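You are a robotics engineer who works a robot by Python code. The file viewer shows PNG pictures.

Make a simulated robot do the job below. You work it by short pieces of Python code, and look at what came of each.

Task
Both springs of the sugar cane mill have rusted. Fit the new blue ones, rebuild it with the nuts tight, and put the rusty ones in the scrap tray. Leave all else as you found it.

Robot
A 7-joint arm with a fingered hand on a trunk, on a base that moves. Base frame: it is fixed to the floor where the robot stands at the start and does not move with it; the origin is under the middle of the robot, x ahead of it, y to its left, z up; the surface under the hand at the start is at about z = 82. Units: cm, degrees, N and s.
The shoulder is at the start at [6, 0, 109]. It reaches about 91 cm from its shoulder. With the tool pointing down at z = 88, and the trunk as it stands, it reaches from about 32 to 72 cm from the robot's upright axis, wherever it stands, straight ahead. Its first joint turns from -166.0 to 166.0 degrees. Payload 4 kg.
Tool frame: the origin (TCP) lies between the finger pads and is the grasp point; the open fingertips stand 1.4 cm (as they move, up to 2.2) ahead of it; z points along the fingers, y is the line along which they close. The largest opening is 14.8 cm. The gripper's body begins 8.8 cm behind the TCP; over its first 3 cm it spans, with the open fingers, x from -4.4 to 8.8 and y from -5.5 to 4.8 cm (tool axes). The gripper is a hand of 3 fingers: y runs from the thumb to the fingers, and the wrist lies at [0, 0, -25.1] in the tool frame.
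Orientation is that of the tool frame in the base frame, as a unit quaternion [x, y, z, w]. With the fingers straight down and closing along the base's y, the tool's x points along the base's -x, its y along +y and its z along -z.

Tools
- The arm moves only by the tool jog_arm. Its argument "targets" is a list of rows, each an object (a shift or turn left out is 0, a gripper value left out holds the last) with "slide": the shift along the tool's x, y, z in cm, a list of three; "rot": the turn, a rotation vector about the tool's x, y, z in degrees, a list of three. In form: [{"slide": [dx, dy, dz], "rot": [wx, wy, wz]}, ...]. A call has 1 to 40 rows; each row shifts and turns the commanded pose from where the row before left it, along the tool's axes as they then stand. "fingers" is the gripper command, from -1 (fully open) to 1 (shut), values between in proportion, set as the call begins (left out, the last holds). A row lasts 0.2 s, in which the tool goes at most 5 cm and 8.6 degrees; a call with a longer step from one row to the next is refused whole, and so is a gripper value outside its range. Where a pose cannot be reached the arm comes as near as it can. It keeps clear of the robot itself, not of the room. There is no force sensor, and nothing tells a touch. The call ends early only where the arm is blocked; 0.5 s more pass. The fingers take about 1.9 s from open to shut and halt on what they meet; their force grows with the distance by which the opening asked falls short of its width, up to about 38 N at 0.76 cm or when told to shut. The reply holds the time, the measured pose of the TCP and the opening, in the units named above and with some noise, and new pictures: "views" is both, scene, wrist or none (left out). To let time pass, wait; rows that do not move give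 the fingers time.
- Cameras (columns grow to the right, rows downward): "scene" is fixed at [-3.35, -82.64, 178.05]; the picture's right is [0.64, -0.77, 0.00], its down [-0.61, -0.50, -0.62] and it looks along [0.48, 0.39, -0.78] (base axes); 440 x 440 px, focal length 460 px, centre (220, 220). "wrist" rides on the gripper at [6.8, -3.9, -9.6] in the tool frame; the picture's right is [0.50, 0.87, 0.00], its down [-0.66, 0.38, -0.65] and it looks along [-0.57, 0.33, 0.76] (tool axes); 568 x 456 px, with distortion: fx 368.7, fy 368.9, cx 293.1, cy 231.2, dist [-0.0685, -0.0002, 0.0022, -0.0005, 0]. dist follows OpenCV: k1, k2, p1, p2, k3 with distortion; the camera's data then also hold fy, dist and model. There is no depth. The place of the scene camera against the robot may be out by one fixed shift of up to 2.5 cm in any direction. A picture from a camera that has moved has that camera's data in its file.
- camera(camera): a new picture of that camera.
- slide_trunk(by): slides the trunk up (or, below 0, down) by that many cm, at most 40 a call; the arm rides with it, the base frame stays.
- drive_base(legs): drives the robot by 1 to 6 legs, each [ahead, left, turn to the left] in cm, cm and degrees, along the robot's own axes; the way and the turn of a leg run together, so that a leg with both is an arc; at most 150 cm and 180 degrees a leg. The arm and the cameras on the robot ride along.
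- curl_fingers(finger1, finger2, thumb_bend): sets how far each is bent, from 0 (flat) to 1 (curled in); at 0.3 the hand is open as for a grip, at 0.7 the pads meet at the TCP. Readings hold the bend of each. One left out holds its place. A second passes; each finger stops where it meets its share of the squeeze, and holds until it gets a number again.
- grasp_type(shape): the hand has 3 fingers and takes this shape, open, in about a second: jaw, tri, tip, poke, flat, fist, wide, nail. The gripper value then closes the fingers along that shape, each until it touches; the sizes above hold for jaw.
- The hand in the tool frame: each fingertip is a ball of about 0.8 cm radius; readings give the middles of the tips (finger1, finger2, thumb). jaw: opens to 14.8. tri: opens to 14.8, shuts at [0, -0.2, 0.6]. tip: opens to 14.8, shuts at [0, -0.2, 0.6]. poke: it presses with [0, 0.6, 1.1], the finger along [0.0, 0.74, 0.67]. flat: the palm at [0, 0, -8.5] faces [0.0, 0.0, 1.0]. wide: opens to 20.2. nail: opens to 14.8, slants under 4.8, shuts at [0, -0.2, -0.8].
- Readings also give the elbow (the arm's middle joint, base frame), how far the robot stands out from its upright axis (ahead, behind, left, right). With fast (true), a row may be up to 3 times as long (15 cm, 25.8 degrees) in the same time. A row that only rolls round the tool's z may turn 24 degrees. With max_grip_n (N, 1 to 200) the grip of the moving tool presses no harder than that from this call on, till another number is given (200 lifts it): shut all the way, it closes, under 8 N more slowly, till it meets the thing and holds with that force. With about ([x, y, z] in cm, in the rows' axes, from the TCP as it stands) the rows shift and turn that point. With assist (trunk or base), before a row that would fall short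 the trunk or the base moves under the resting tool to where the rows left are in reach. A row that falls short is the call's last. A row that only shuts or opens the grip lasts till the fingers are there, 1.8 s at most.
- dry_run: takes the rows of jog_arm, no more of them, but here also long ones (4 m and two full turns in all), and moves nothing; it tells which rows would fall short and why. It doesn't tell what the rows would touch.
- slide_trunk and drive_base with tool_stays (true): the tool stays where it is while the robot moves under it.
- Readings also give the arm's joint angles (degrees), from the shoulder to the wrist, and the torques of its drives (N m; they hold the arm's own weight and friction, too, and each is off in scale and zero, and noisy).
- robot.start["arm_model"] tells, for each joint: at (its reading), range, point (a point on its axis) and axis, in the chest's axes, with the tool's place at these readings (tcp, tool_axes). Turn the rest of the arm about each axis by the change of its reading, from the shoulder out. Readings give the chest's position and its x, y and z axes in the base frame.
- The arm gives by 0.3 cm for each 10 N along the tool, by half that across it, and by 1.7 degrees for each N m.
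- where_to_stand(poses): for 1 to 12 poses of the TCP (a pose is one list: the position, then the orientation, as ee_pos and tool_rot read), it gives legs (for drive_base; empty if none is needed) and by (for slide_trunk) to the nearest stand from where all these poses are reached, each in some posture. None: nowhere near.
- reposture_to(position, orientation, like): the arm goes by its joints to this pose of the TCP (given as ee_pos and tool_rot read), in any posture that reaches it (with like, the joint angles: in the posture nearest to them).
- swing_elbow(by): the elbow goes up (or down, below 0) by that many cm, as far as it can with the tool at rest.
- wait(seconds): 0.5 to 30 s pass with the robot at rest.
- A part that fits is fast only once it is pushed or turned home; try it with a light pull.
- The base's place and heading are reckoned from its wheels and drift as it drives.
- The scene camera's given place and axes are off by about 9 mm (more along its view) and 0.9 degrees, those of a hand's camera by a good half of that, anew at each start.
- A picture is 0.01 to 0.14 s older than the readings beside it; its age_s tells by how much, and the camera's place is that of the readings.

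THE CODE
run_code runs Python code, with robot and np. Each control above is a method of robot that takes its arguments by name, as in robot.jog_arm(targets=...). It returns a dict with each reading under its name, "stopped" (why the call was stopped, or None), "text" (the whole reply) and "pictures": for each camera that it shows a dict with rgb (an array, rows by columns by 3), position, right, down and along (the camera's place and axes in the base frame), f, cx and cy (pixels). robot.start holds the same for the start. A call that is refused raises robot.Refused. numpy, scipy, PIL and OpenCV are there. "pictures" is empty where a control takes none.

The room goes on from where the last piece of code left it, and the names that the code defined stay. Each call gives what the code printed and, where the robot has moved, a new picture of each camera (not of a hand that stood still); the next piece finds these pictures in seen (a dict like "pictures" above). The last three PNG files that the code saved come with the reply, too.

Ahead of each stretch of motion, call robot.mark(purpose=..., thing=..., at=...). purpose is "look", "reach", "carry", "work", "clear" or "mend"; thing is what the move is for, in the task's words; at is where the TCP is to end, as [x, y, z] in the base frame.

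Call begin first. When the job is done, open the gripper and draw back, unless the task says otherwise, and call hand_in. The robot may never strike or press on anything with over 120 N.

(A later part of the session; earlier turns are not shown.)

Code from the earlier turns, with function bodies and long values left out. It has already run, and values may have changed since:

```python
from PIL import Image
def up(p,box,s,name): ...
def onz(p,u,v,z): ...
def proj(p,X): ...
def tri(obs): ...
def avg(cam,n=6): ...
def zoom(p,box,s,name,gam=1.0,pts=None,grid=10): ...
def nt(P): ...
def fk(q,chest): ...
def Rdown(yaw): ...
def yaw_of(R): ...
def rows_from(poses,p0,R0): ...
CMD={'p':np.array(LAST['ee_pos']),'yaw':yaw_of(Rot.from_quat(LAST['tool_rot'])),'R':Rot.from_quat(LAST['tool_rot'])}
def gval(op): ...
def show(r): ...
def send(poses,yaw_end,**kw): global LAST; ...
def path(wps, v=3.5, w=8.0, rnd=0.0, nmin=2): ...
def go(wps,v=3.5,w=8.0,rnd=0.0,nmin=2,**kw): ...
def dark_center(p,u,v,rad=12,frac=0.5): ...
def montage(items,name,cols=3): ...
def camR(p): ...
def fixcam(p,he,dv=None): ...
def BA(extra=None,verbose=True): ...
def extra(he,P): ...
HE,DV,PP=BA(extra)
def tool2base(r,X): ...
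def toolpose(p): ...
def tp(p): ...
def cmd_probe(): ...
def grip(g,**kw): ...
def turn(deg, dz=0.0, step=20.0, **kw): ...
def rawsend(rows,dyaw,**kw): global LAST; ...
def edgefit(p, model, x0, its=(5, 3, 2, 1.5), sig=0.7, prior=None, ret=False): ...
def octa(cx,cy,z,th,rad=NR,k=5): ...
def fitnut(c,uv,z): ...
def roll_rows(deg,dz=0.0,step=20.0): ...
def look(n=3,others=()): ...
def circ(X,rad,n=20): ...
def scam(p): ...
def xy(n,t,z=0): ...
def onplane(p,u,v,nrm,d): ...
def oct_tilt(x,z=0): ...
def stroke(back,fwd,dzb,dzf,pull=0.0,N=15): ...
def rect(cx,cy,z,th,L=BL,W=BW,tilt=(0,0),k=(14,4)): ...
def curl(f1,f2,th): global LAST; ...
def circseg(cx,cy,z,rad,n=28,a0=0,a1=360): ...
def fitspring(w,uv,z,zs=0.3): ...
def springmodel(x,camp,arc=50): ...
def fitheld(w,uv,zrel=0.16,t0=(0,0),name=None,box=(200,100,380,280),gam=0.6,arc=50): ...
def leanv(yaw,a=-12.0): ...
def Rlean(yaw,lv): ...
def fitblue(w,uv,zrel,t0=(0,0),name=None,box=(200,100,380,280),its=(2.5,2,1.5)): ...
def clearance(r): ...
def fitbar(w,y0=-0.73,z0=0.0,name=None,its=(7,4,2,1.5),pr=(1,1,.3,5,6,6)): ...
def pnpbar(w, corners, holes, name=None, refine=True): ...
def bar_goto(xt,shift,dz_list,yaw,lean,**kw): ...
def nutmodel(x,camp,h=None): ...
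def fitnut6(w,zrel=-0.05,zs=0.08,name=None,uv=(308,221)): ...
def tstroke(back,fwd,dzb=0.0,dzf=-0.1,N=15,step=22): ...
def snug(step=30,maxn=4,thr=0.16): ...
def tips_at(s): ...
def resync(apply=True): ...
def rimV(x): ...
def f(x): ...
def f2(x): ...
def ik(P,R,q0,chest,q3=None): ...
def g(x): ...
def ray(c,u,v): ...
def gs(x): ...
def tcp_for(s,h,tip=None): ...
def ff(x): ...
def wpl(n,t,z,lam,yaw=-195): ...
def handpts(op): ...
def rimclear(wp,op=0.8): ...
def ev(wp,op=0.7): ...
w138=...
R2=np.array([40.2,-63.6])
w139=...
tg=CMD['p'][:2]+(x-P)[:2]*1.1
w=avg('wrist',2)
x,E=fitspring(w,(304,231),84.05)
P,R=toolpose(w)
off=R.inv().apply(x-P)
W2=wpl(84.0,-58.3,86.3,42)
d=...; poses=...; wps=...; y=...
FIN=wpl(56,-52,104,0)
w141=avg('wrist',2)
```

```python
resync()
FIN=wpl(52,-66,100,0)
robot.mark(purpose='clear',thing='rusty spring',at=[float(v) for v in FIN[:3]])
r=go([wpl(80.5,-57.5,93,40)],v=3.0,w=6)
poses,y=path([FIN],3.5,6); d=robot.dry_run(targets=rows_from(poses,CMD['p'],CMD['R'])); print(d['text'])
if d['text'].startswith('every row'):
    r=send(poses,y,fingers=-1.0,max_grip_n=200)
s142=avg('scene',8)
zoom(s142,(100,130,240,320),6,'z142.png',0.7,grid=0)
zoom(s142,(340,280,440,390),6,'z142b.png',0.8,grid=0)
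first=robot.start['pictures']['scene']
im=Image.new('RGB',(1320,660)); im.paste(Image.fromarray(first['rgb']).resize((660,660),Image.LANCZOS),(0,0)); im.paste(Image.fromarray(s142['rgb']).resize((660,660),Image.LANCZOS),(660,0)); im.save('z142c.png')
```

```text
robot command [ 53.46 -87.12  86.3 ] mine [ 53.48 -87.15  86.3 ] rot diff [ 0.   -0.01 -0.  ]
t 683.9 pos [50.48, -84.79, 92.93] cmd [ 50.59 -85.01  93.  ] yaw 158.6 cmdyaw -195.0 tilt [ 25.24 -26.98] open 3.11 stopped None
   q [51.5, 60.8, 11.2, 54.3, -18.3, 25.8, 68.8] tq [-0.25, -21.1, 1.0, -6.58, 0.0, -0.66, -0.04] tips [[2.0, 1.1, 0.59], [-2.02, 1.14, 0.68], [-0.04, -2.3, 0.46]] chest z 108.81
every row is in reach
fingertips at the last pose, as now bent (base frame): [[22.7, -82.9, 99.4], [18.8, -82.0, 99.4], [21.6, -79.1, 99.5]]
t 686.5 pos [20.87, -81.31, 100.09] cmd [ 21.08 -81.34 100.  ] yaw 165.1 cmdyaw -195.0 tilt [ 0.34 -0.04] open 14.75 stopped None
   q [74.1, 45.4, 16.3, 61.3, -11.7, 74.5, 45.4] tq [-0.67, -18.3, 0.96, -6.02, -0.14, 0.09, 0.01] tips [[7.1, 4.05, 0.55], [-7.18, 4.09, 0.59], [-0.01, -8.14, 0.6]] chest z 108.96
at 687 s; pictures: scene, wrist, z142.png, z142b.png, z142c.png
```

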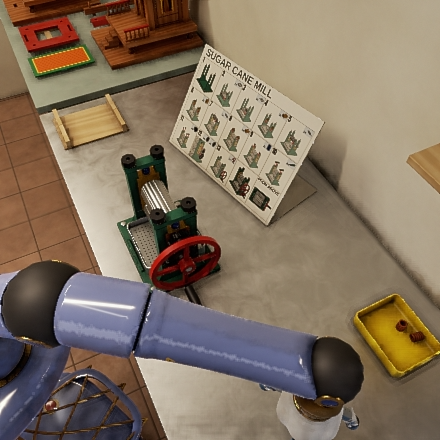

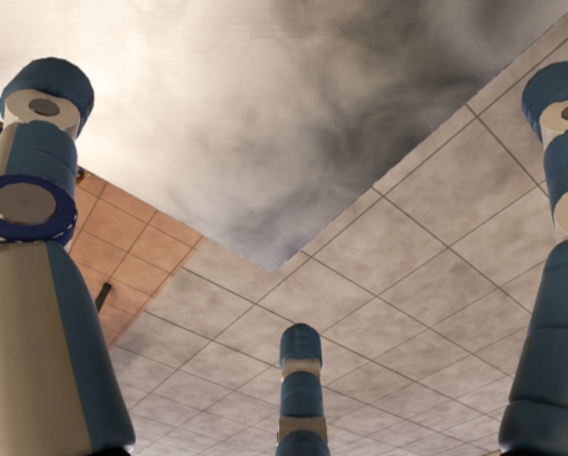

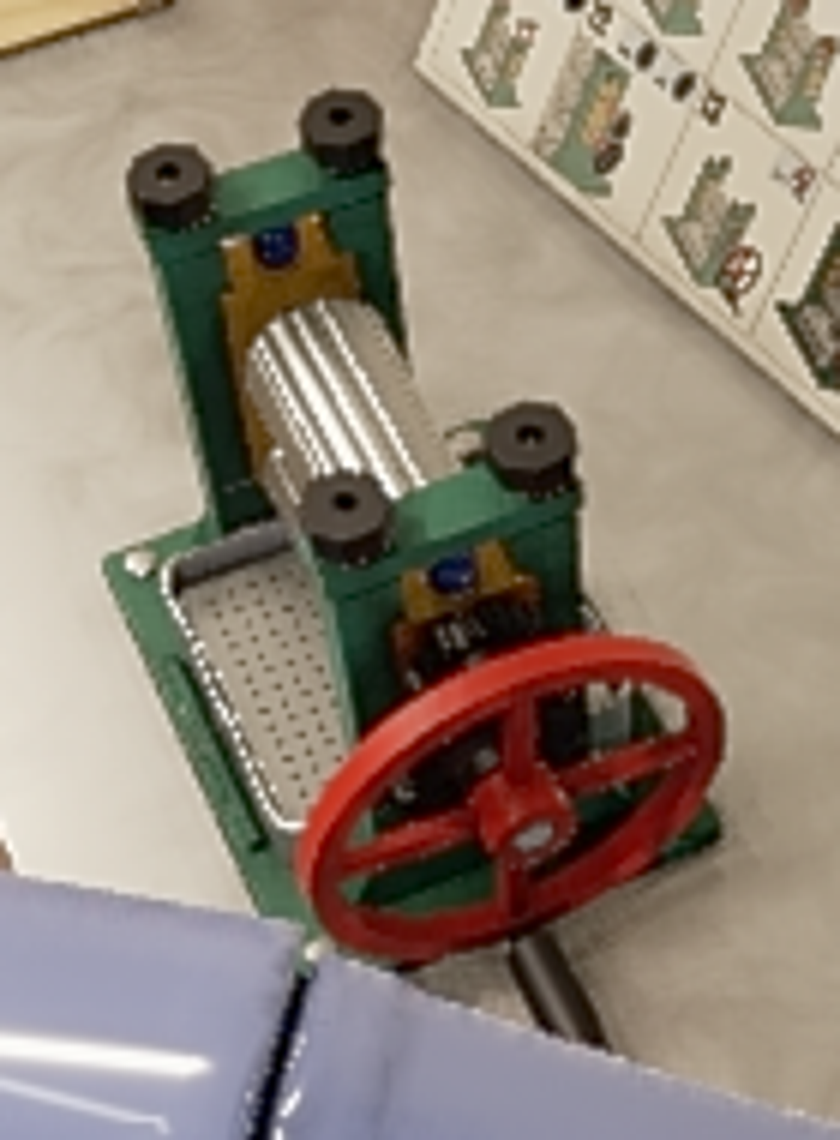

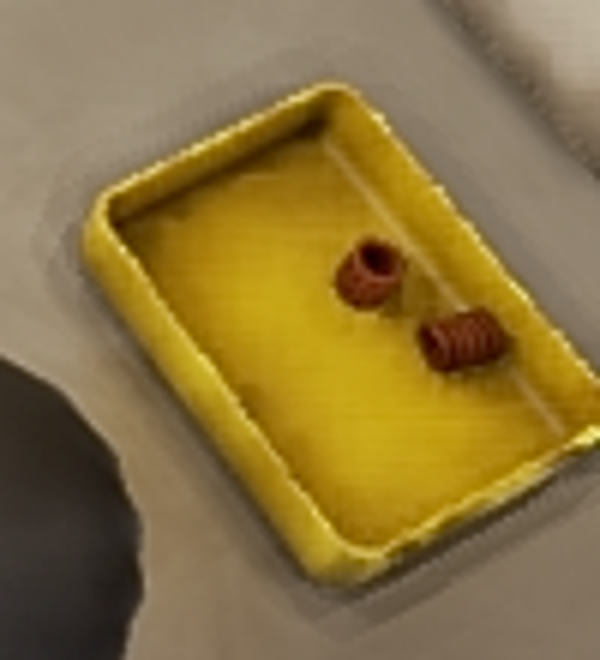

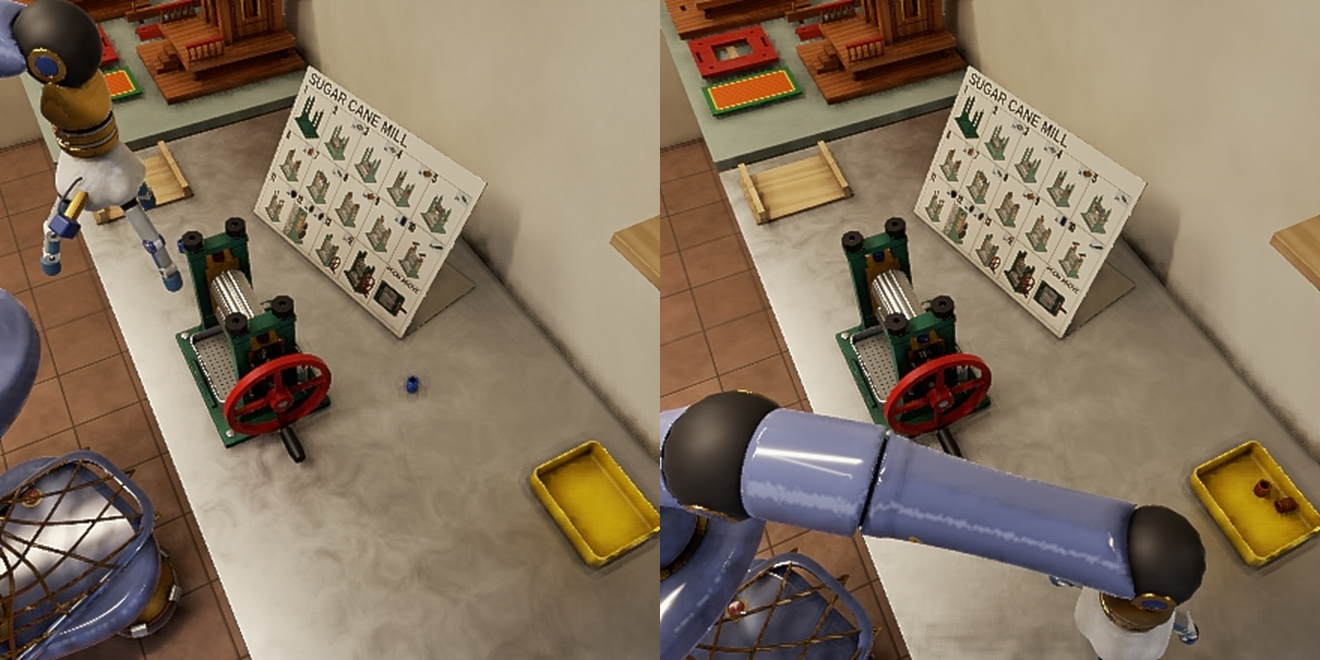

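Request:
hand_in()

```text
Handed in.
```

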